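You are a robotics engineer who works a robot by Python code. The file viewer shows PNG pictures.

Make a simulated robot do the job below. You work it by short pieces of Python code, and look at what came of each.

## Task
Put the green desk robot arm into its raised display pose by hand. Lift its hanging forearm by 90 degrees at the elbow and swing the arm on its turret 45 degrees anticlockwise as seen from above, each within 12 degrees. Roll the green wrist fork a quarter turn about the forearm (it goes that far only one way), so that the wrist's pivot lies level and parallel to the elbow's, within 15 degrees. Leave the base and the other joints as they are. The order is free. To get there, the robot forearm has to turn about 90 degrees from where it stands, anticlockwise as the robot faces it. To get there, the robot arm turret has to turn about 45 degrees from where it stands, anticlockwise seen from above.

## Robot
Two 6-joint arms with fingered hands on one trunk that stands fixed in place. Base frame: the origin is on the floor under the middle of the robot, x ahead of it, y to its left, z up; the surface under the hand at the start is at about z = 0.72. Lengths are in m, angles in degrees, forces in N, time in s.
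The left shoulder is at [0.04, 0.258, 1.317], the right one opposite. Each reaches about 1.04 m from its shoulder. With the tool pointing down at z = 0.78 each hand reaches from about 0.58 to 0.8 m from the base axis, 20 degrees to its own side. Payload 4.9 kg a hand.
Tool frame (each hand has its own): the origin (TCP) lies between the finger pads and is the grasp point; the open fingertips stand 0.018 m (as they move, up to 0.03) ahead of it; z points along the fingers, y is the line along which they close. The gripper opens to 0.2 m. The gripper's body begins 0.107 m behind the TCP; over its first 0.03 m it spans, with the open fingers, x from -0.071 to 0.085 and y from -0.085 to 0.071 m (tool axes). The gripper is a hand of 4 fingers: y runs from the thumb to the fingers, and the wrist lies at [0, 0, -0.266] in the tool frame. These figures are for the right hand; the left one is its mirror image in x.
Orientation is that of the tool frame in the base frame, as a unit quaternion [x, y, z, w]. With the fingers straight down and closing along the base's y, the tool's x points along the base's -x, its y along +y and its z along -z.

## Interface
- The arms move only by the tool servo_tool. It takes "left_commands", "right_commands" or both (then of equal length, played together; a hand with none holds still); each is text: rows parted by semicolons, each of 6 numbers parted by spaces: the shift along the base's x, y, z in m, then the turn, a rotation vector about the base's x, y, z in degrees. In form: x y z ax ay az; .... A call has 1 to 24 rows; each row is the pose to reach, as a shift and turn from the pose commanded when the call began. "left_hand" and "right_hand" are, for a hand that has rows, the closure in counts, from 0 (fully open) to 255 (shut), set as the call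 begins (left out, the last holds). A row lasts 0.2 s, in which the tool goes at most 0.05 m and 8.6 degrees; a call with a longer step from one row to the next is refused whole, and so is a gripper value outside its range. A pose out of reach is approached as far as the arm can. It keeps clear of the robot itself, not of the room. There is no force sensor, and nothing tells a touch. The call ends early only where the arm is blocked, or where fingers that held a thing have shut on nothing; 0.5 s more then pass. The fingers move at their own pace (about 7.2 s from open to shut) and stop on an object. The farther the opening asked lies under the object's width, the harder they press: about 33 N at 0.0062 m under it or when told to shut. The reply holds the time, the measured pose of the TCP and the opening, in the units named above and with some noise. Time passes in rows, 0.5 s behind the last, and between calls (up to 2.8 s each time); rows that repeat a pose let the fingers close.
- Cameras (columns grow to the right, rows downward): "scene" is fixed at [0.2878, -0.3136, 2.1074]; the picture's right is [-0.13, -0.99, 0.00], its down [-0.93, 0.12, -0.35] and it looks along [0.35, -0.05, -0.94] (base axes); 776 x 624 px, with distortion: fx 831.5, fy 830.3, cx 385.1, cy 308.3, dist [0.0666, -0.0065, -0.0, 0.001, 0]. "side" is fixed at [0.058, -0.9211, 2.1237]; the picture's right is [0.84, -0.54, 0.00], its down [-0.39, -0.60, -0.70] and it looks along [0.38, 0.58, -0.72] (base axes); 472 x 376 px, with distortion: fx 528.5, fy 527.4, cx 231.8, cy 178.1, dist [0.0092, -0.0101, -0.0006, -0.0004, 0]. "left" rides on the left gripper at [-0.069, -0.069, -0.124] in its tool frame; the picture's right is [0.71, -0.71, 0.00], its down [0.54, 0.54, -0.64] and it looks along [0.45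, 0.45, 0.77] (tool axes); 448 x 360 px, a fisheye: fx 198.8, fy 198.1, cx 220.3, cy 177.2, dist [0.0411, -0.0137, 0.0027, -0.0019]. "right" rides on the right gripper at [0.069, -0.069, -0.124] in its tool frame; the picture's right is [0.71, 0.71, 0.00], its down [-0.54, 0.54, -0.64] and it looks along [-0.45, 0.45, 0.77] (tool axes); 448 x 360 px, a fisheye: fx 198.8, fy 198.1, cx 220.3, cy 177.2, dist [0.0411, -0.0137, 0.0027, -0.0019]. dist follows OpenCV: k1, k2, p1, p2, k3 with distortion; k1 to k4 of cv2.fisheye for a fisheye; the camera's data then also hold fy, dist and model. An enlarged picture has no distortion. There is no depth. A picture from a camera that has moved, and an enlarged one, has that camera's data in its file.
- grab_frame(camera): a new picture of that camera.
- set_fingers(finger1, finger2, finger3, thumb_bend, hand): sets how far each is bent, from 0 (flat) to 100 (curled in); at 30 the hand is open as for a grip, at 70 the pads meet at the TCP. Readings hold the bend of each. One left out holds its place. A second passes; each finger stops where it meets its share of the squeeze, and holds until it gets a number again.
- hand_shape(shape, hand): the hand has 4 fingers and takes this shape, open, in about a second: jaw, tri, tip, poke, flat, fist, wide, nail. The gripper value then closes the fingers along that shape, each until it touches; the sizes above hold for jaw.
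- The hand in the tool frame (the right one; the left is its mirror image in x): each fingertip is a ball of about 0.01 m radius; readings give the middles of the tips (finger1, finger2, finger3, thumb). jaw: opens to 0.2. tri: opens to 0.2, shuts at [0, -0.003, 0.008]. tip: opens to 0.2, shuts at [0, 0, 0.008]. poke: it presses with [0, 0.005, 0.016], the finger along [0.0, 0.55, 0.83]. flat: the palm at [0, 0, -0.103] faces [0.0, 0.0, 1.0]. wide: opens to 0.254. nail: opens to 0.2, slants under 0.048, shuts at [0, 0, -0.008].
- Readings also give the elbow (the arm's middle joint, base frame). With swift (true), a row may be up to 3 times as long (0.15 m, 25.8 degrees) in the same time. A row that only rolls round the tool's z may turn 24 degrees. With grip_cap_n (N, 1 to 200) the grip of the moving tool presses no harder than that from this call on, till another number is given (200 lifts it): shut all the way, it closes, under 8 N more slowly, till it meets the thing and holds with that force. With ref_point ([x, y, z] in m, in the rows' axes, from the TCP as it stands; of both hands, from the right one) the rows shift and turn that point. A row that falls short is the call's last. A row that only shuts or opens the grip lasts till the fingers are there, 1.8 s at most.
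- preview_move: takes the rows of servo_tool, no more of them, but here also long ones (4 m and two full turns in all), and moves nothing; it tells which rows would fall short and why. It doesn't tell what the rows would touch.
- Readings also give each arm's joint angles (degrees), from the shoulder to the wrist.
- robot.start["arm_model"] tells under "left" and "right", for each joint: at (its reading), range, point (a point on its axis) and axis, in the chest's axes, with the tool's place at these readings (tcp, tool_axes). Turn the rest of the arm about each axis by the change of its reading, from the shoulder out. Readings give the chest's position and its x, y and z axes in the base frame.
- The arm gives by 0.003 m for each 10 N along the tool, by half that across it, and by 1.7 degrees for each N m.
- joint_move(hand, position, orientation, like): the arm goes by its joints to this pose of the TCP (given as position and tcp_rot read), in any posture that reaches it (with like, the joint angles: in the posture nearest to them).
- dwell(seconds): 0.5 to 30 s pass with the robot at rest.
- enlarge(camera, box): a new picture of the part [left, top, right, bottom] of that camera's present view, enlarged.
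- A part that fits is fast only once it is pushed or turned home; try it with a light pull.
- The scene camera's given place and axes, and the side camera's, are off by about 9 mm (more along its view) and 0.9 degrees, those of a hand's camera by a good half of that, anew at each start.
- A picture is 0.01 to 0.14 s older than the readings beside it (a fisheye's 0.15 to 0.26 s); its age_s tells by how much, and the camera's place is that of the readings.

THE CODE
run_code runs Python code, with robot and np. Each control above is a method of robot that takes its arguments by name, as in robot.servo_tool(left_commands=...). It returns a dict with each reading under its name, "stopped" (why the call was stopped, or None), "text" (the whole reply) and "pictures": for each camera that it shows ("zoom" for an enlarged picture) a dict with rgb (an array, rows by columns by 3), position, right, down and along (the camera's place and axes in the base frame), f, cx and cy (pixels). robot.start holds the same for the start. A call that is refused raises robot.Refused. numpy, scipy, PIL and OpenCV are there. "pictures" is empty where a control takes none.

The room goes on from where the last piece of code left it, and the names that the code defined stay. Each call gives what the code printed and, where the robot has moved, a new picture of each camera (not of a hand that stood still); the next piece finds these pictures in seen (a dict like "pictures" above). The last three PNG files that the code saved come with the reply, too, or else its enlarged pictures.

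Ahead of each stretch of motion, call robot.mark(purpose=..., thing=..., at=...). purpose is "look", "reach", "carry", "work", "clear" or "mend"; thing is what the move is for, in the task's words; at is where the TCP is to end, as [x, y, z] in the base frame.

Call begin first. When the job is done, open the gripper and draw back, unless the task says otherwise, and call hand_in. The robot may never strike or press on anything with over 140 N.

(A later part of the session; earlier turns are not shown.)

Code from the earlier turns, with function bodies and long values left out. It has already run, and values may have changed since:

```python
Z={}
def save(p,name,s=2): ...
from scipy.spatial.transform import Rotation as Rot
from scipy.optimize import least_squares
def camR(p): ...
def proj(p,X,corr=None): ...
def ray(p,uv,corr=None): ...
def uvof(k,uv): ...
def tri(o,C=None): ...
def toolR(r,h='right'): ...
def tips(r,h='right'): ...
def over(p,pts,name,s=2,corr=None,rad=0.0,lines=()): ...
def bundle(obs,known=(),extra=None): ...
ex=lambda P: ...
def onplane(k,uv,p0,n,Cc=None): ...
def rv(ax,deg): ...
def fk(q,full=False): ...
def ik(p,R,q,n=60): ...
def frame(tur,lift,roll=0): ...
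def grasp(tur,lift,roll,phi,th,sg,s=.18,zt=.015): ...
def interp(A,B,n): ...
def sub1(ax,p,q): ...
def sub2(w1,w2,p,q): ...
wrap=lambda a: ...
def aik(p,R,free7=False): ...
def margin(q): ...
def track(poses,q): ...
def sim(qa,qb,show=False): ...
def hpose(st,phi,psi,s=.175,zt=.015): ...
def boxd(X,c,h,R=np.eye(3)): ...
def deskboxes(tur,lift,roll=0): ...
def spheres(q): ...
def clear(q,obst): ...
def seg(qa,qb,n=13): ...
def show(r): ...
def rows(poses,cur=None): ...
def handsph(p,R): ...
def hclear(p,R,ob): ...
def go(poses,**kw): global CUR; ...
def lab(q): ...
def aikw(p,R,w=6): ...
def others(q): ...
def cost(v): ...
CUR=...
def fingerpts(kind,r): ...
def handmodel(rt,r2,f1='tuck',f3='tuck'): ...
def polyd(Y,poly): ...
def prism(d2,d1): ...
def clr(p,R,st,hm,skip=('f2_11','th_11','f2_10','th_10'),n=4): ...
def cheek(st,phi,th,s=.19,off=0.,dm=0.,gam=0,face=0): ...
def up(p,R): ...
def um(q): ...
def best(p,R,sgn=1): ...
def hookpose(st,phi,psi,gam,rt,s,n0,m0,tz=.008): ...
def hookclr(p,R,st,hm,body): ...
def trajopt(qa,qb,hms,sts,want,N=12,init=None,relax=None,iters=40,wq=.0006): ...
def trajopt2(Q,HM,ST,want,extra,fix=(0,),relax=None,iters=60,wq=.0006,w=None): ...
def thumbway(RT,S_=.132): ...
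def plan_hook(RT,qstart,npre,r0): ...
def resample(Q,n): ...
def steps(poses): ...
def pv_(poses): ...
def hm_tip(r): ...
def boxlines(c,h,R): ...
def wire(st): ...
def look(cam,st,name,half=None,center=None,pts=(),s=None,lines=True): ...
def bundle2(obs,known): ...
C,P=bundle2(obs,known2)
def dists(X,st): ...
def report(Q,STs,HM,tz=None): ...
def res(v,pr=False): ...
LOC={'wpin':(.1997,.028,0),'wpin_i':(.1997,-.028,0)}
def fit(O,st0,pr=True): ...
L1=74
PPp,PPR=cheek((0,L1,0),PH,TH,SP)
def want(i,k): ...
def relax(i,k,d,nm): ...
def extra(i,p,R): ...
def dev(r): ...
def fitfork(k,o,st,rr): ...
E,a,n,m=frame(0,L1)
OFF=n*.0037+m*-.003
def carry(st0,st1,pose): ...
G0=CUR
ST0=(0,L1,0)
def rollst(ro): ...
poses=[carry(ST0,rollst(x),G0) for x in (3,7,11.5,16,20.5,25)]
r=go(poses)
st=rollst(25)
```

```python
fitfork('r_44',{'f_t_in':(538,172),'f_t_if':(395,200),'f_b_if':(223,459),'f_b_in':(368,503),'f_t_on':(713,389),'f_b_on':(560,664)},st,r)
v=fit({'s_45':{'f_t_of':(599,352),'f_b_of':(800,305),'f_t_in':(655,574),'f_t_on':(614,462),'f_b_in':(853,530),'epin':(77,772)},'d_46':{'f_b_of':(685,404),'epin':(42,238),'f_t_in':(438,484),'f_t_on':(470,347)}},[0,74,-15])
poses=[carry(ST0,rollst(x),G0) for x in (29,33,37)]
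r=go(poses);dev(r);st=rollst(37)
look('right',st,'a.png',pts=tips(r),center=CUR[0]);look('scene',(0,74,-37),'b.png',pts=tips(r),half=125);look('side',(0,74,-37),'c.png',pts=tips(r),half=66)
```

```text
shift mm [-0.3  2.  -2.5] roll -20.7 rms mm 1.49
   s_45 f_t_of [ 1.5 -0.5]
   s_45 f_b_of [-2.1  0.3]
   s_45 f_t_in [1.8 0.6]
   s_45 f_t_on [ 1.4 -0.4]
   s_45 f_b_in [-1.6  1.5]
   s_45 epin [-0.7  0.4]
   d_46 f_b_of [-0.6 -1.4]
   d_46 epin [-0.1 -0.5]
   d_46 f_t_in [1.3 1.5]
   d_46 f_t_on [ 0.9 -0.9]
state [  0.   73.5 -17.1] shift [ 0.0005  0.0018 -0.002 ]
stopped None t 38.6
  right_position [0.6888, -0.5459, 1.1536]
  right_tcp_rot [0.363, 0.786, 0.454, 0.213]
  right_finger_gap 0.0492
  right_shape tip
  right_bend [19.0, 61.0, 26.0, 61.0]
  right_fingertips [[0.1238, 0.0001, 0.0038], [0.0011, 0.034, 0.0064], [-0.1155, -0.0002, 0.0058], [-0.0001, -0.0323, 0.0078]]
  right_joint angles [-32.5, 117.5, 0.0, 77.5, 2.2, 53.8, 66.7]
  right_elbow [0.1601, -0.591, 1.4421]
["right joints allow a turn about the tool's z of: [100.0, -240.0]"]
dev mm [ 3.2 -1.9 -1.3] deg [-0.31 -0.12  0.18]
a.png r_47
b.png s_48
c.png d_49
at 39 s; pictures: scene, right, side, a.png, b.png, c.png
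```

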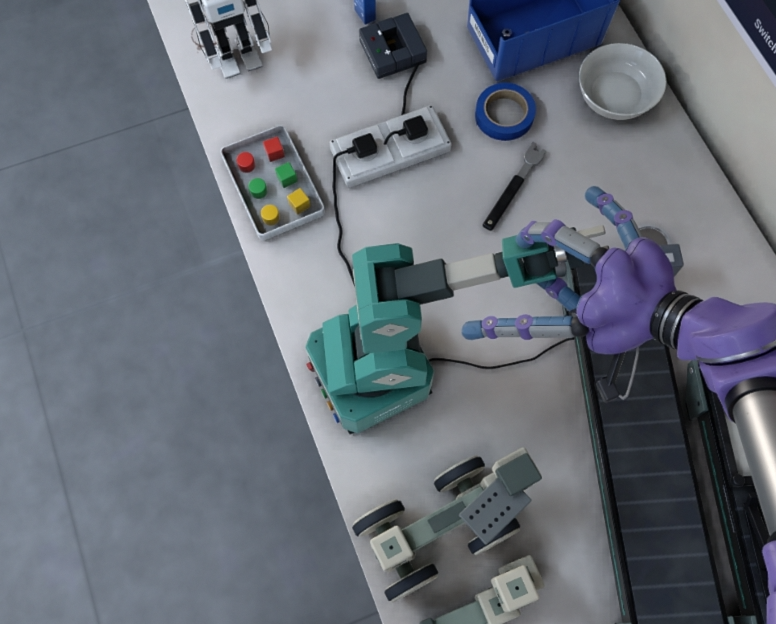

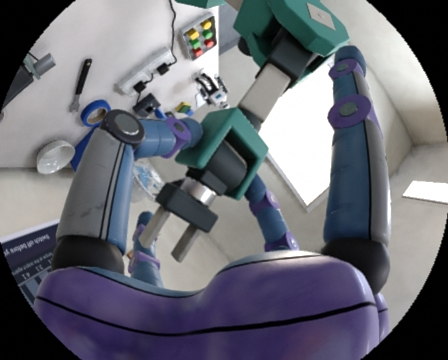

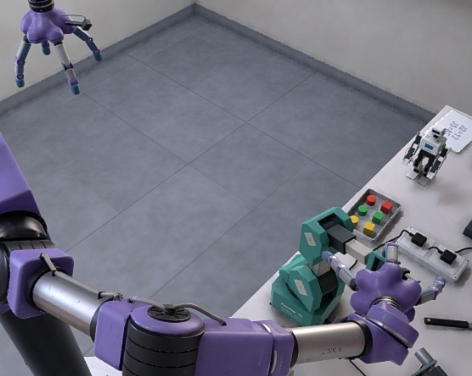

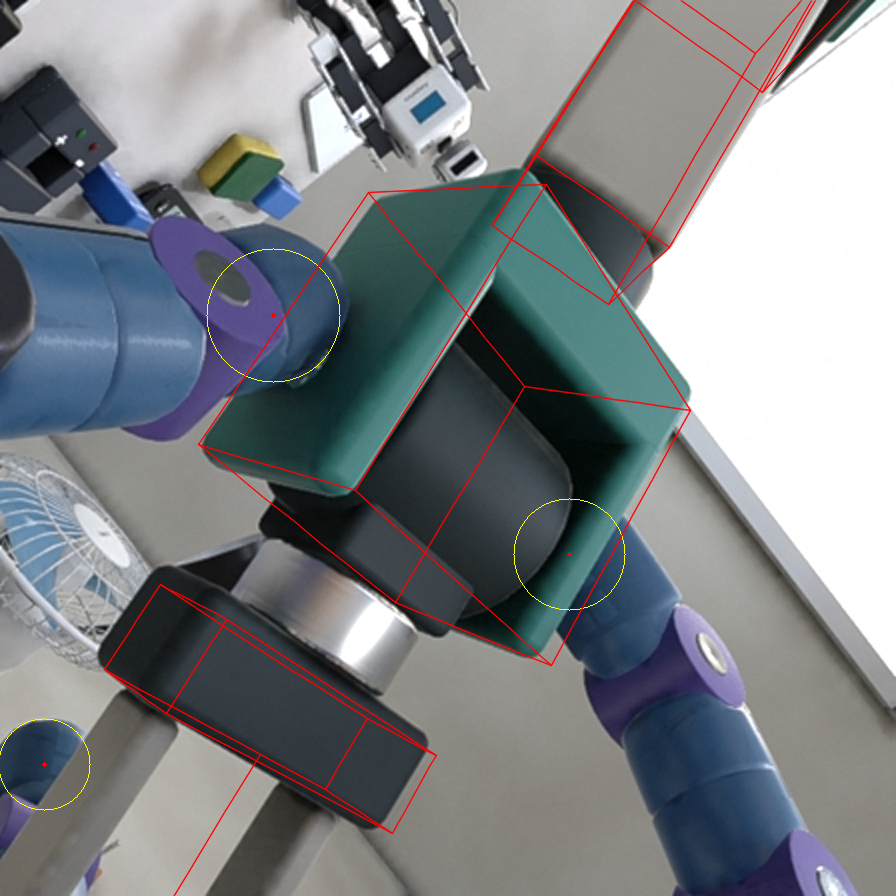

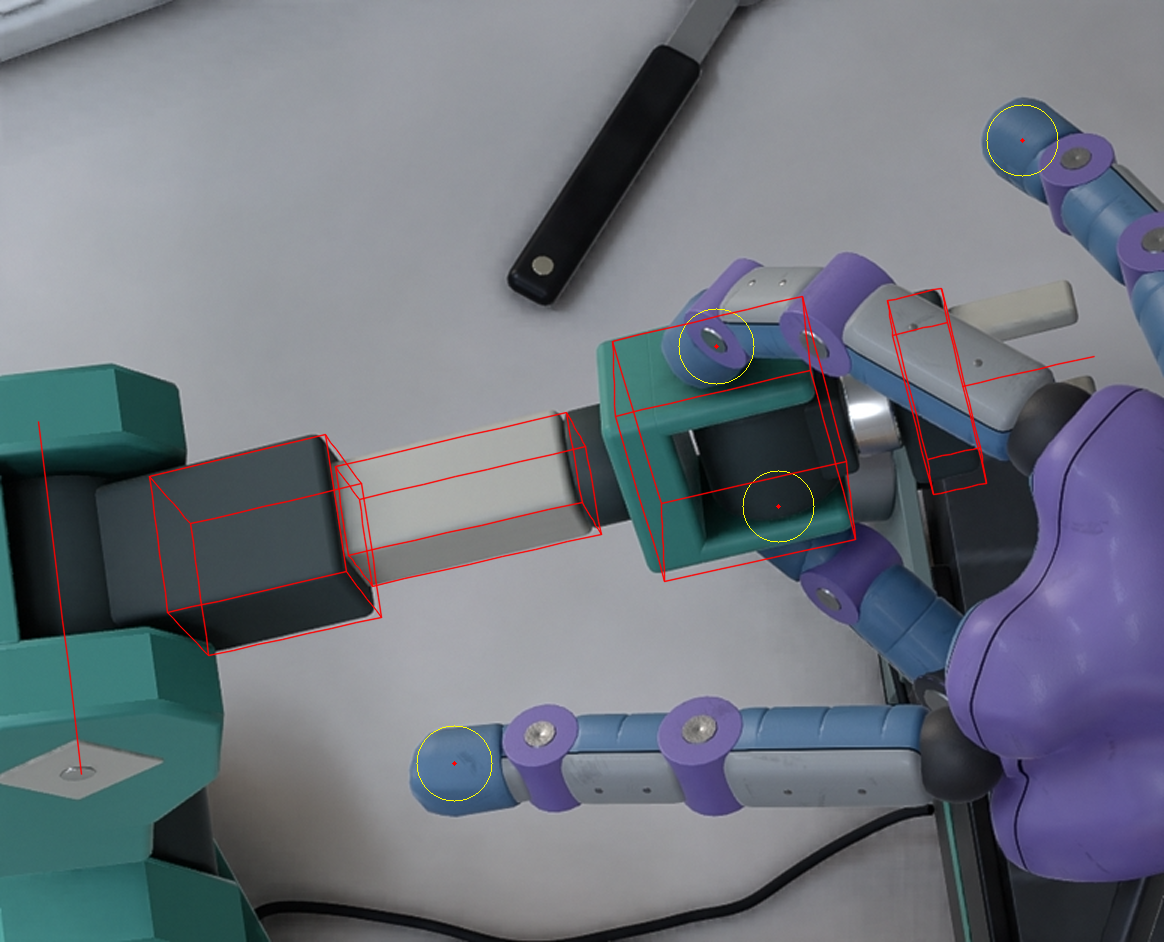

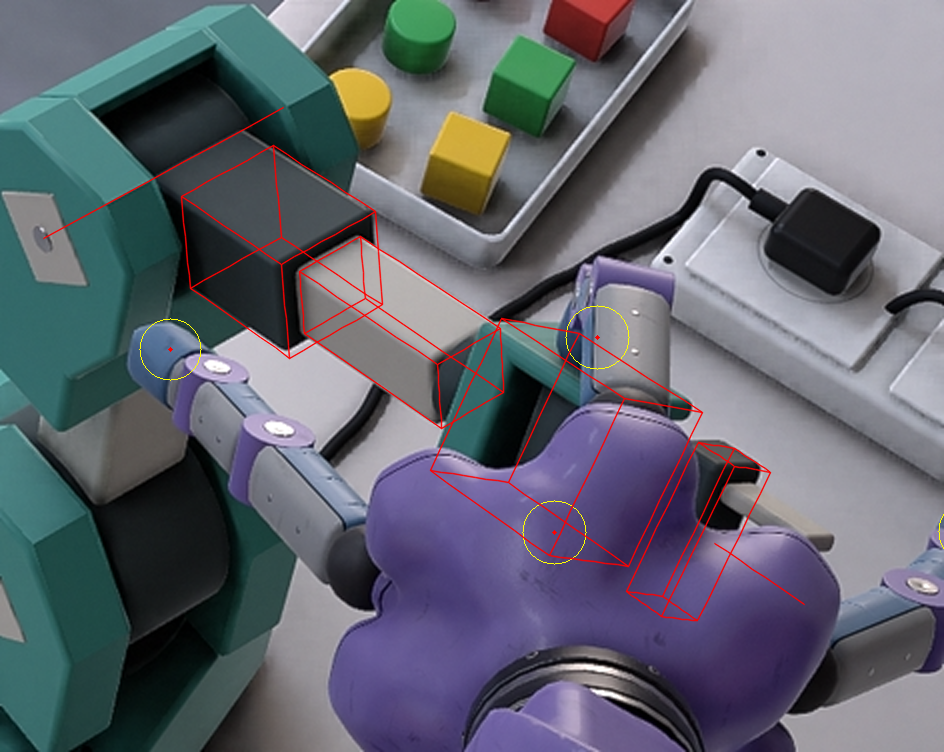

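```python
v=fit({'s_48':{'f_t_of':(598,344),'f_t_in':(652,573),'f_t_on':(605,430),'f_b_in':(852,530),'f_b_on':(812,388),'epin':(77,772)},'d_49':{'f_b_of':(693,403),'epin':(42,238),'f_t_on':(484,324)}},[0,74,-30])
sts=[(0,l,-ro) for l,ro in zip(np.linspace(76.2,88.5,8)[1:],[37.5,38,39,41,44,48,52])]
poses=[carry(ST0,s_,G0) for s_ in sts]
robot.mark(purpose='work',thing='forearm and green wrist fork',at=[float(x) for x in poses[-1][0].round(3)])
if pv_(poses): r=go(poses,grip_cap_n=25);dev(r)
st=(0,87,-44)
look('right',st,'a.png',pts=tips(r),center=CUR[0]);look('scene',st,'b.png',pts=tips(r),half=125);look('side',st,'c.png',pts=tips(r),half=66)
```

```text
s_48 f_t_of [ 1.3 -0.7]
   s_48 f_t_in [2.  0.6]
   s_48 f_t_on [1.7 0.7]
   s_48 f_b_in [-1.7  0.7]
   s_48 f_b_on [-2.3 -0.3]
   s_48 epin [-0.5  0.4]
   d_49 f_b_of [-0.1 -1.2]
   d_49 epin [-0.1 -0.5]
   d_49 f_t_on [1.3 0.5]
state [  0.4  74.  -27.9] shift [ 0.0002  0.002  -0.0018]
(np.float64(0.006470497059253153), np.float64(4.368786658761944)) every row is in reach
stopped None t 40.5
  right_position [0.6872, -0.525, 1.1933]
  right_tcp_rot [0.436, 0.825, 0.31, 0.18]
  right_finger_gap 0.0478
  right_shape tip
  right_bend [19.0, 60.0, 26.0, 61.0]
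  right_fingertips [[0.1238, 0.0001, 0.0038], [0.001, 0.0348, 0.0065], [-0.1155, -0.0002, 0.0058], [-0.0001, -0.0307, 0.0077]]
  right_joint angles [-23.8, 126.5, 0.0, 83.6, -25.8, 48.0, 104.9]
  right_elbow [0.1563, -0.5561, 1.5064]
["right joints allow a turn about the tool's z of: [60.0, -270.0]"]
dev mm [ 1.8 -0.3 -1. ] deg [-0.16  0.11  0.2 ]
a.png r_50
b.png s_51
c.png d_52
at 40 s; pictures: scene, right, side, a.png, b.png, c.png
```

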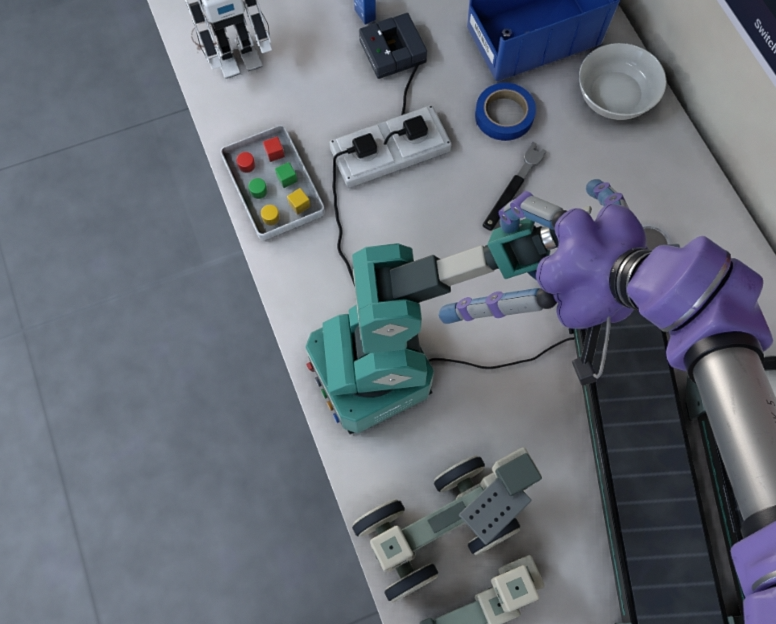

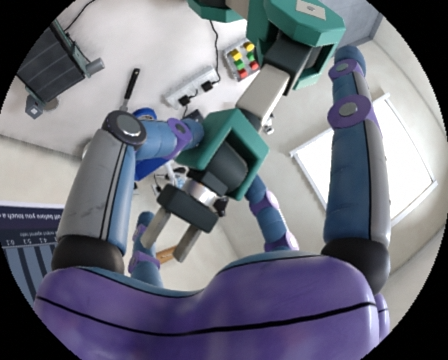

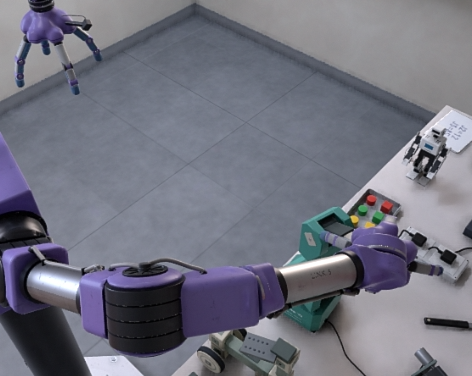

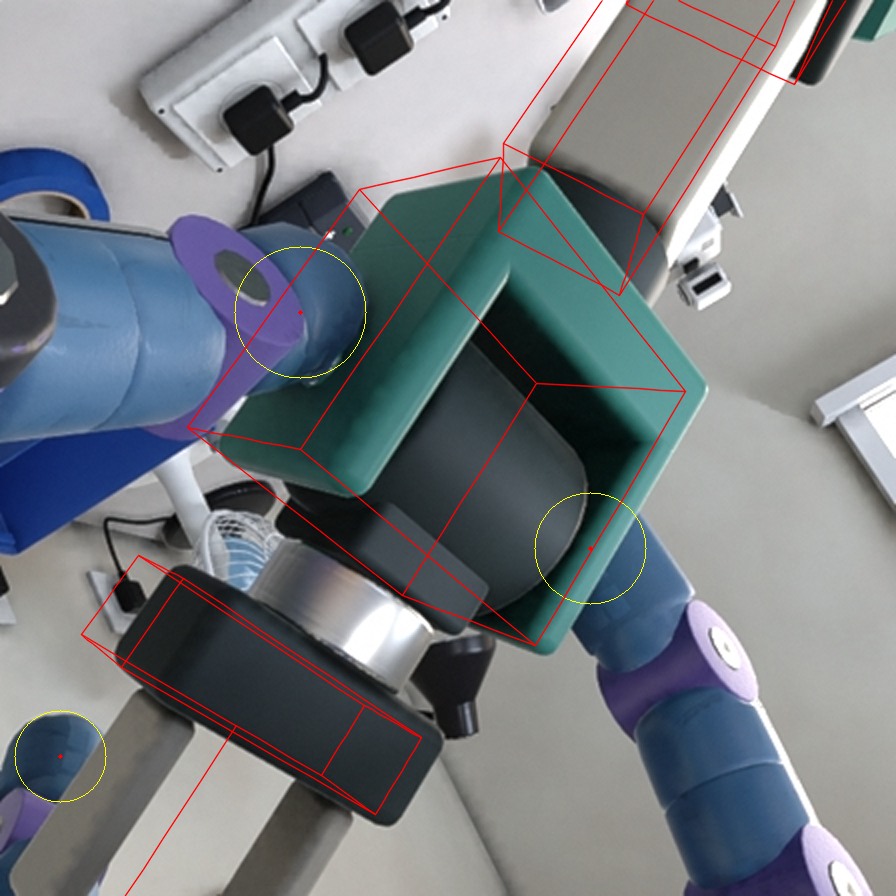

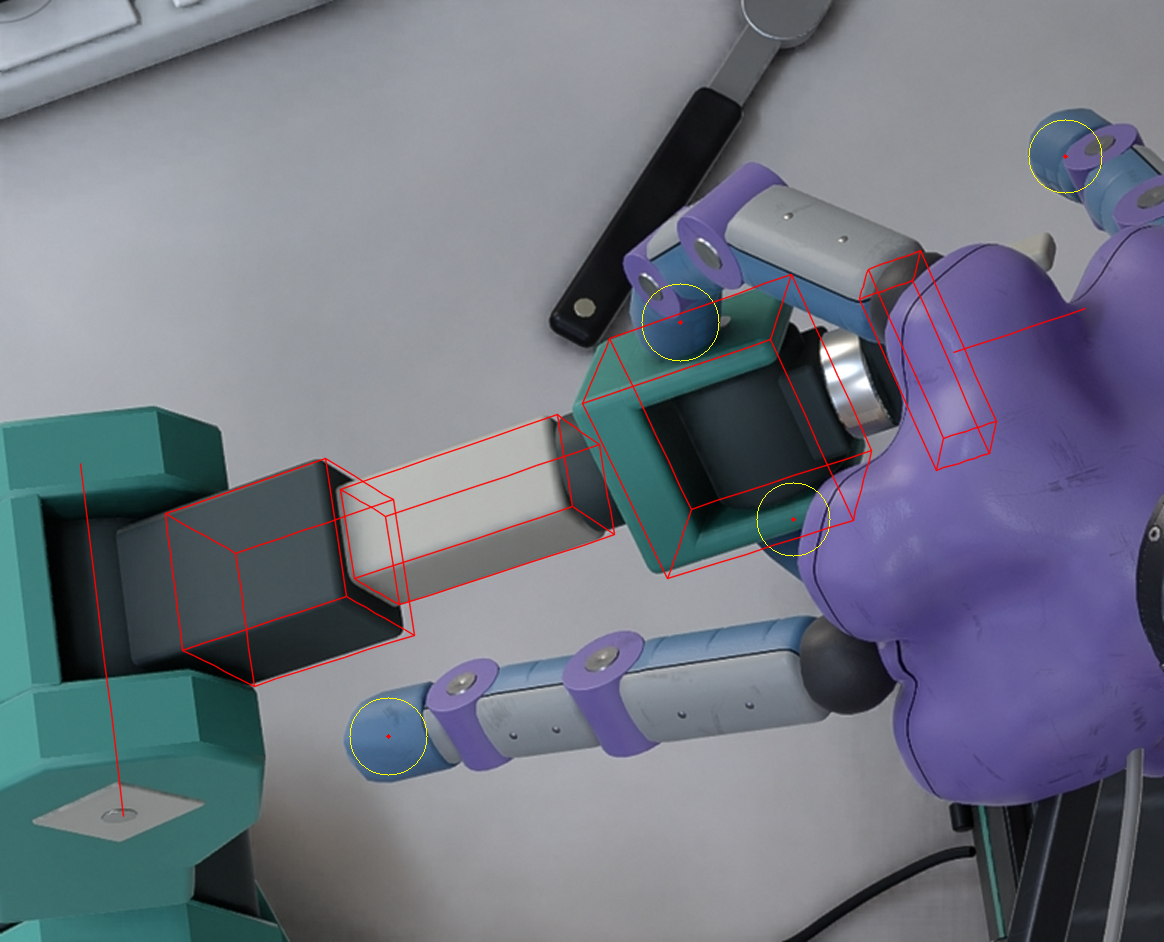

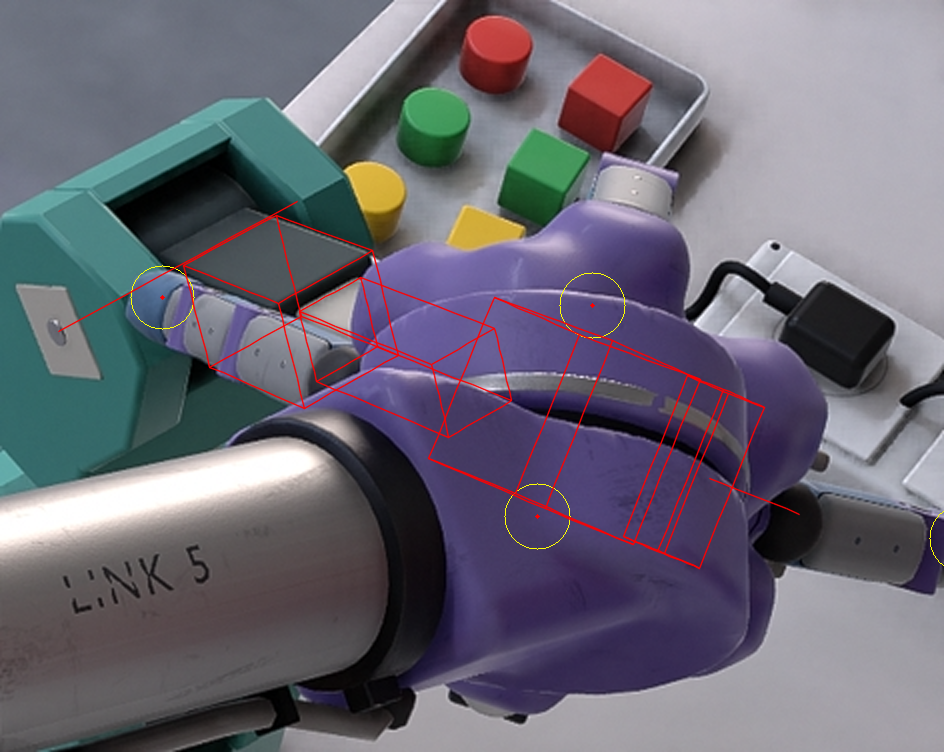

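```python
print([(x,round(best(*carry(ST0,(0,88,-x),G0))[0],1)) for x in range(80,97,2)])
pv_([carry(ST0,(0,88,-x),G0) for x in list(range(56,86,5))+list(range(86,100))])
poses=[carry(ST0,(0,88,-x),G0) for x in (56,61,66.5,72)]
robot.mark(purpose='work',thing='green wrist fork',at=[float(x) for x in carry(ST0,(0,88,-90),G0)[0].round(3)])
r=go(poses);dev(r)
st=(0,87.5,-64)
look('right',st,'a.png',pts=tips(r),center=CUR[0]);look('scene',st,'b.png',pts=tips(r),half=125)
```

```text
[(80, np.float64(5.4)), (82, np.float64(4.4)), (84, np.float64(3.5)), (86, np.float64(2.6)), (88, np.float64(1.8)), (90, np.float64(1.0)), (92, np.float64(0.2)), (94, -99), (96, -99)]
(np.float64(0.0013462827646871425), np.float64(5.000000000000016)) right hand would fall short: row 16, 17, 18, 19, 20 (row 16: joint 2 at its end (1 is at the shoulder); short by 0.003 m and 3.0 degrees; no clear posture reaches the last pose from here; it does with the tool turned by [11.0, -10.0, -1.0] degrees about the base axes)
stopped None t 41.7
  right_position [0.6873, -0.5256, 1.194]
  right_tcp_rot [0.551, 0.797, 0.235, 0.085]
  right_finger_gap 0.0483
  right_shape tip
  right_bend [19.0, 60.0, 26.0, 61.0]
  right_fingertips [[0.1227, -0.0001, 0.005], [0.002, 0.0346, 0.0069], [-0.1155, -0.0002, 0.0058], [-0.0004, -0.03, 0.0079]]
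  right_joint angles [-30.9, 137.5, 0.0, 75.3, -28.4, 61.3, 119.4]
  right_elbow [0.2061, -0.5087, 1.5347]
["right joints allow a turn about the tool's z of: [50.0, -290.0]"]
dev mm [ 2.  -1.  -0.5] deg [ 0.17 -0.44  0.47]
a.png r_53
b.png s_54
at 42 s; pictures: scene, right, side, a.png, b.png
```

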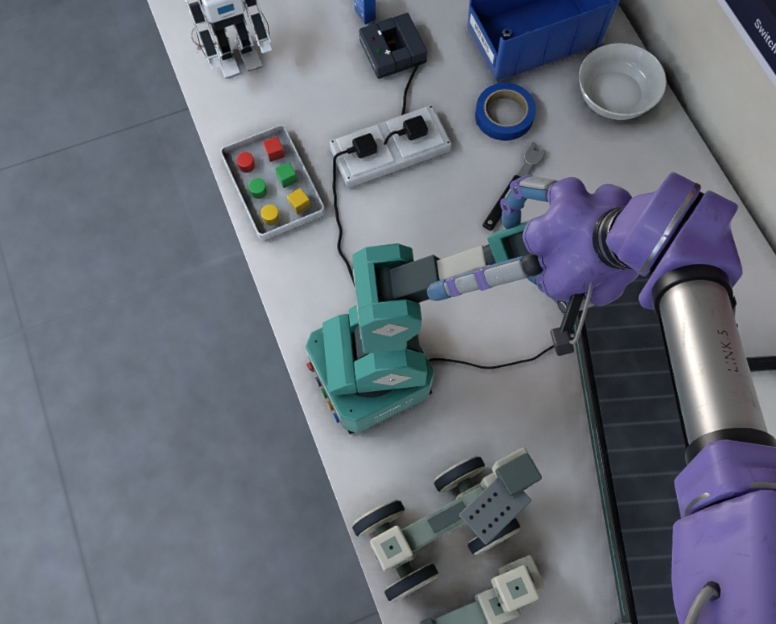

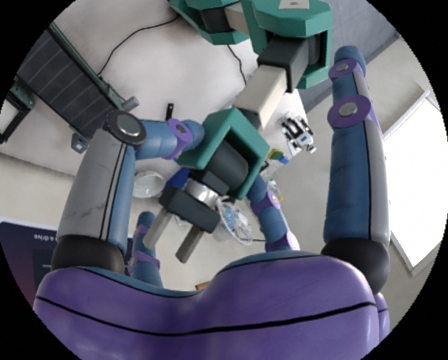

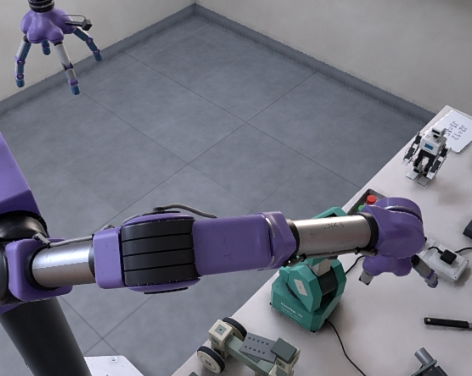

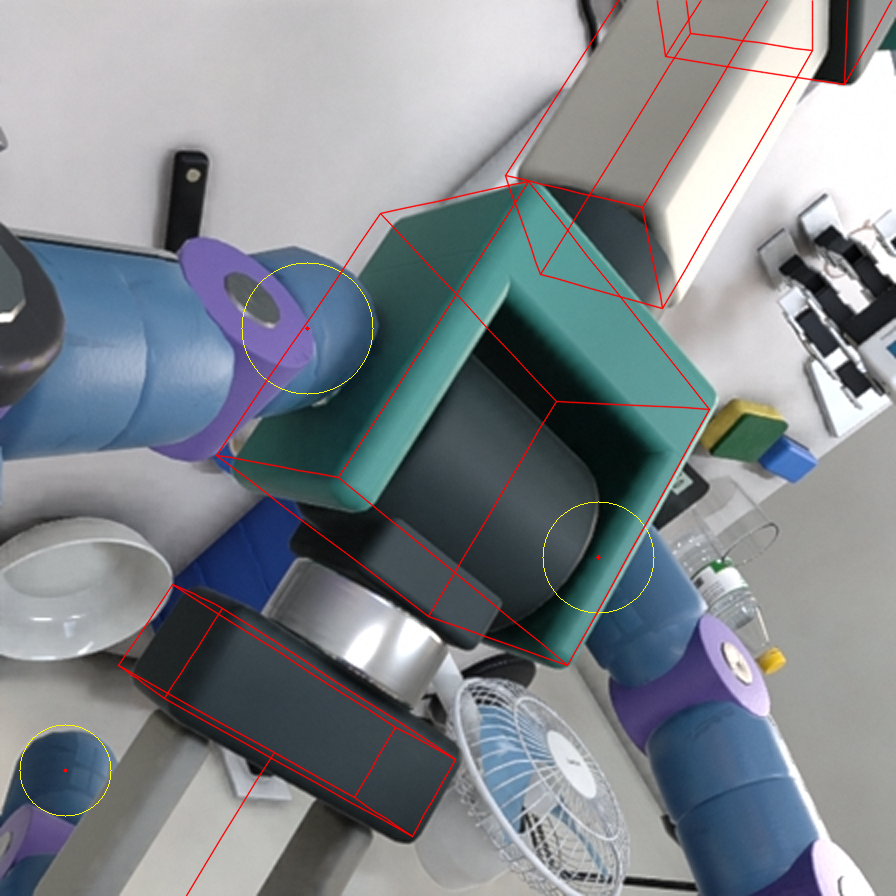

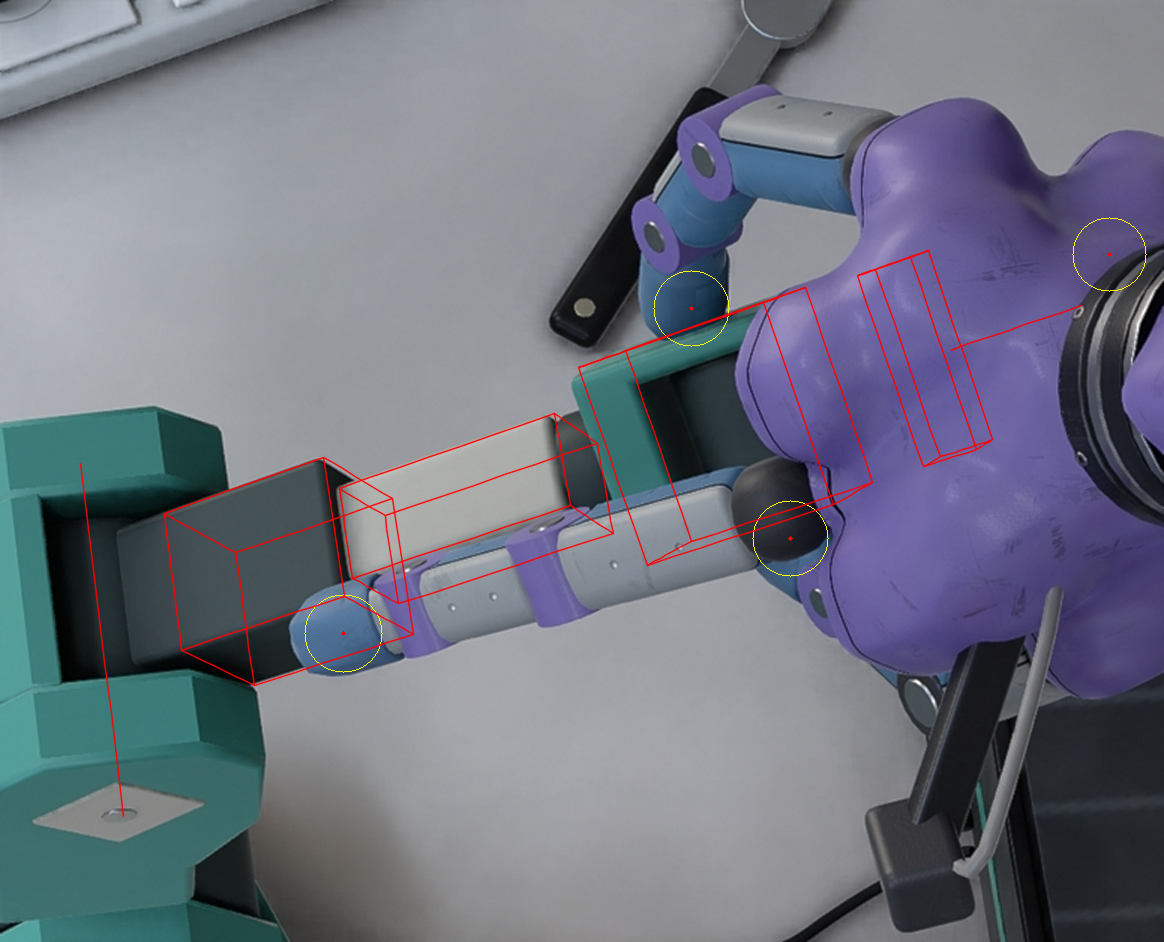

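```python
poses=[carry(ST0,(0,87.7,-x),G0) for x in (76,81,86,89.5,91.8)]
r=go(poses);dev(r);R6=r
st=(0,87.5,-84)
look('right',st,'a.png',pts=tips(r),center=CUR[0]);look('scene',st,'b.png',pts=tips(r),half=125);look('side',st,'c.png',pts=tips(r),half=66)
```

```text
stopped None t 43.3
  right_position [0.6878, -0.5257, 1.1945]
  right_tcp_rot [0.644, 0.75, 0.151, -0.006]
  right_finger_gap 0.0486
  right_shape tip
  right_bend [19.0, 62.0, 26.0, 61.0]
  right_fingertips [[0.1227, -0.0001, 0.005], [0.0049, 0.0338, 0.006], [-0.1155, -0.0002, 0.0058], [0.0001, -0.0318, 0.0092]]
  right_joint angles [-40.8, 146.0, 0.0, 61.5, -31.7, 80.7, 126.7]
  right_elbow [0.2658, -0.4621, 1.5319]
["right joints allow a turn about the tool's z of: [40.0, -300.0]"]
dev mm [ 1.9 -1.5 -0.7] deg [-0.09 -1.49  1.12]
a.png r_55
b.png s_56
c.png d_57
at 43 s; pictures: scene, right, side, a.png, b.png, c.png
```

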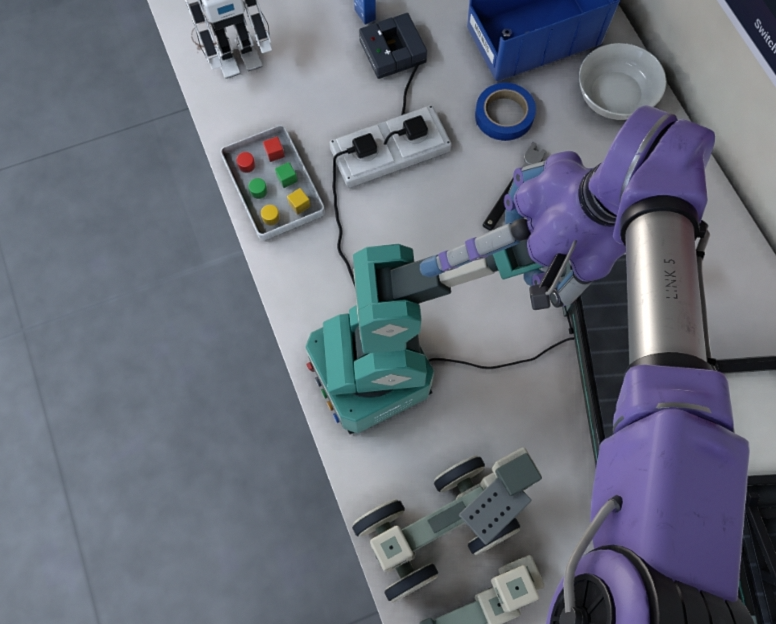

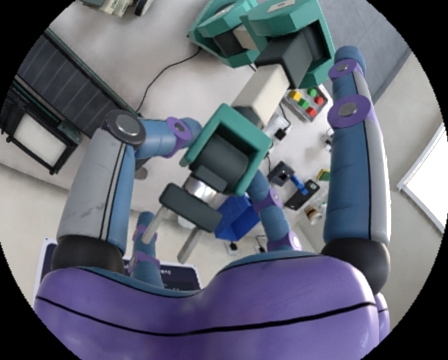

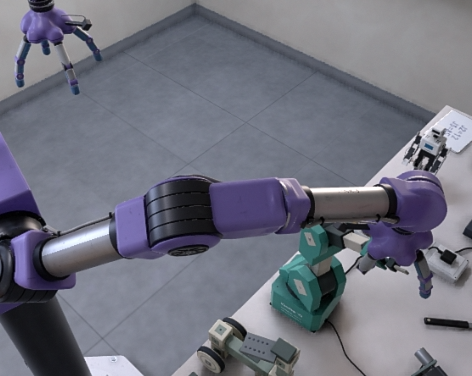

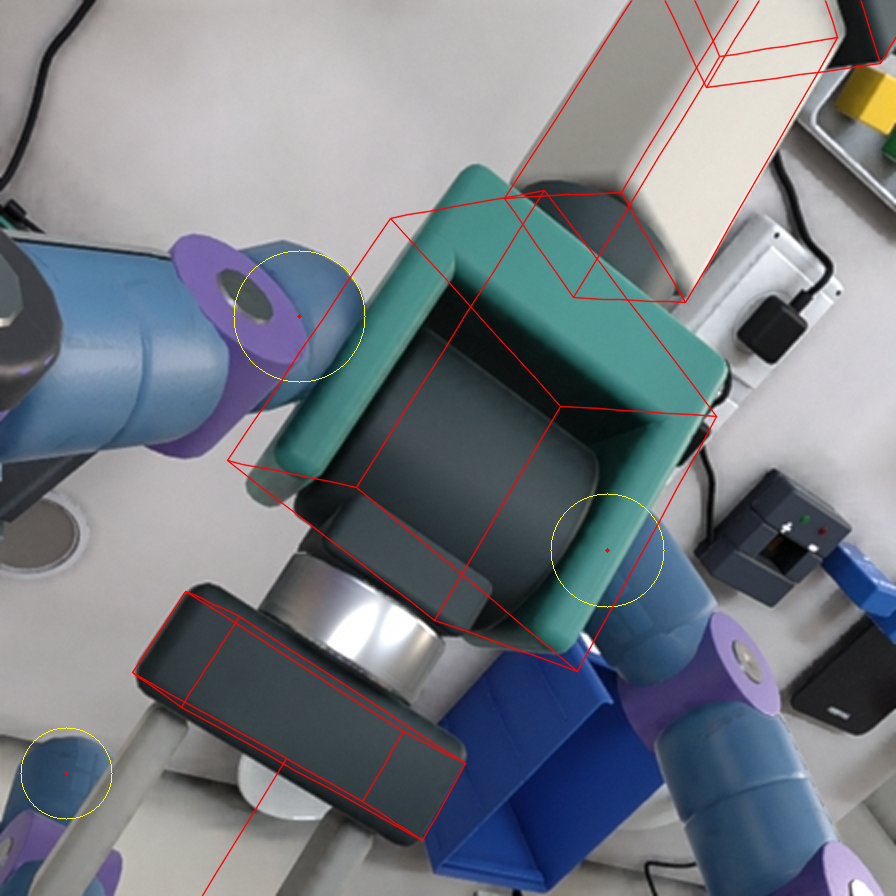

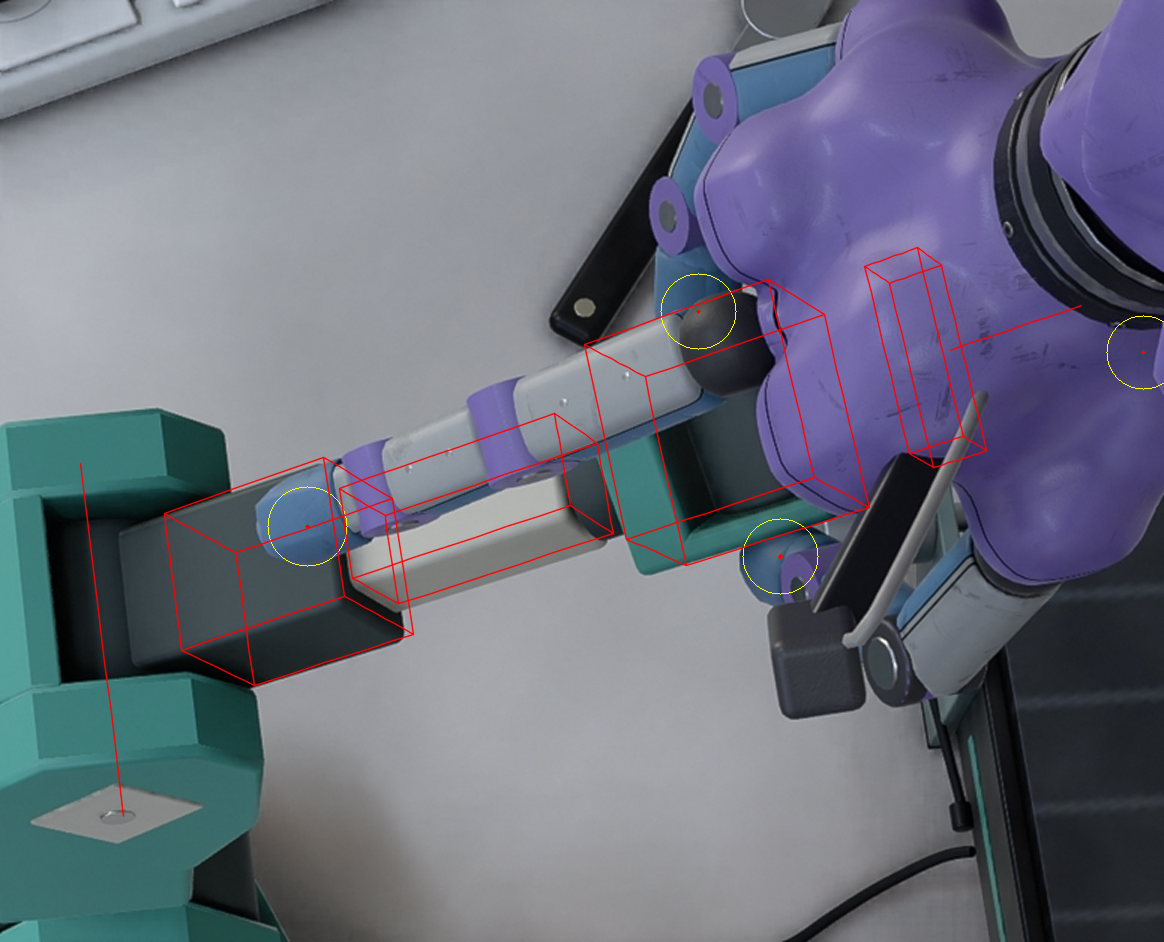

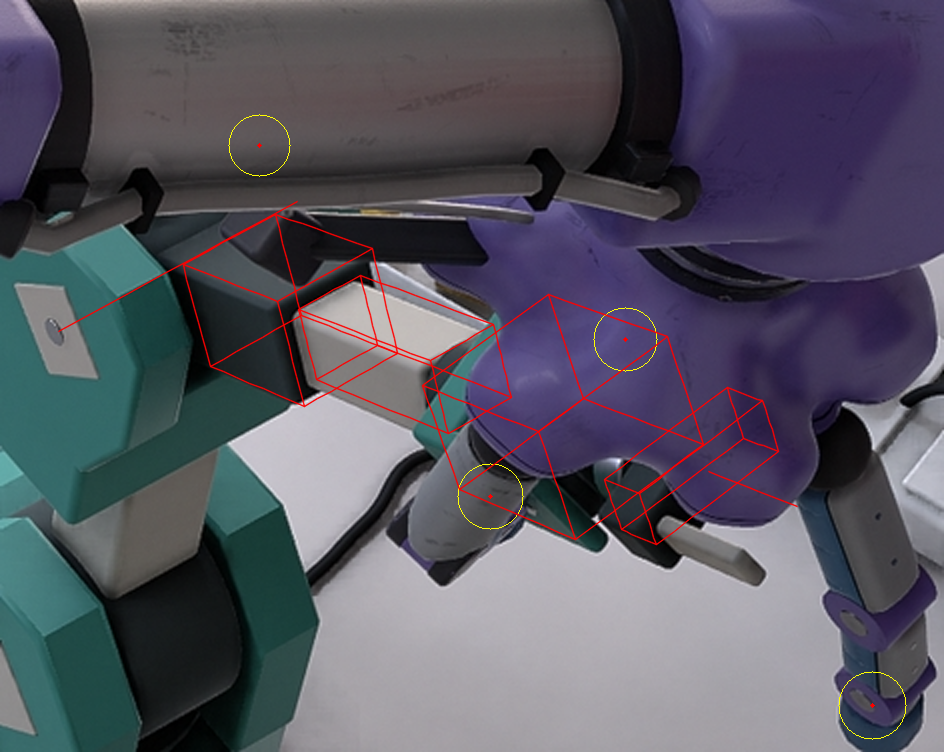

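```python
fitfork('r_55',{'f_t_in':(475,162),'f_b_in':(290,470),'f_t_on':(729,366),'f_b_on':(562,652),'f_b_if':(252,503)},(0,87.5,-64),r)
hmc=handmodel(.031,.035,'f','f')
print([(x,round(best(*carry(ST0,(0,89,x),G0))[0],1)) for x in range(16,38,2)])
xs=np.r_[-88,np.linspace(-82,24,17),28]
sts=[(0,np.interp(x,[-60,0],[88,90]),x) for x in xs]
poses=[carry(ST0,s_,G0) for s_ in sts]
print([round(best(*x)[0]) for x in poses]);print(sorted(clr(*x,(0,s_[1],s_[2]+19),hmc,n=2) for x,s_ in zip(poses,sts))[:3],clr(*poses[-1],(0,90,47),hmc,n=6))
robot.mark(purpose='work',thing='green wrist fork',at=[float(x) for x in poses[-1][0].round(3)])
if pv_(poses): r=go(poses);dev(r)
st=(0,89,45)
look('right',st,'a.png',pts=tips(r),center=CUR[0]);look('scene',st,'b.png',pts=tips(r),half=125);look('side',st,'c.png',pts=tips(r),half=66)
```

```text
shift mm [ 0.8  1.9 -1.5] roll -59.2 rms mm 1.73
[(16, np.float64(13.5)), (18, np.float64(11.3)), (20, np.float64(9.1)), (22, np.float64(6.9)), (24, np.float64(4.7)), (26, np.float64(2.4)), (28, np.float64(0.1)), (30, -99), (32, -99), (34, -99), (36, -99)]
[2, 4, 8, 11, 15, 19, 23, 23, 20, 17, 15, 15, 16, 18, 21, 20, 13, 6, 2]
[[(0.0007, 'fork', 'th_9'), (0.0123, 'grip', 'f3_3')], [(0.0007, 'fork', 'th_9'), (0.0123, 'grip', 'f3_3')], [(0.0008, 'fork', 'th_9'), (0.0123, 'grip', 'f3_3')]] [(0.0008, 'fork', 'th_9'), (0.0123, 'grip', 'f3_3'), (0.0213, 'grey', 'th_11'), (0.0461, 'black', 'f1_11'), (0.0758, 'eplate', 'f1_11'), (0.1133, 'upper', 'f1_11')]
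(np.float64(0.0007196803243679867), np.float64(6.628675434401072)) every row is in reach
stopped None t 47.5
  right_position [0.6933, -0.5266, 1.1947]
  right_tcp_rot [-0.13, 0.699, 0.519, 0.474]
  right_finger_gap 0.0476
  right_shape tip
  right_bend [19.0, 60.0, 26.0, 61.0]
  right_fingertips [[0.1227, -0.0001, 0.005], [-0.0009, 0.0363, 0.0087], [-0.1155, -0.0002, 0.0058], [0.0003, -0.0291, 0.0065]]
  right_joint angles [-64.3, 129.7, 0.0, 52.6, 28.8, 111.2, -32.4]
  right_elbow [0.2676, -0.5432, 1.392]
["right joints allow a turn about the tool's z of: [200.0, -140.0]"]
dev mm [ 2.1 -2.2 -0.3] deg [-0.61  0.25  0.17]
a.png r_58
b.png s_59
c.png d_60
at 48 s; pictures: scene, right, side, a.png, b.png, c.png
```

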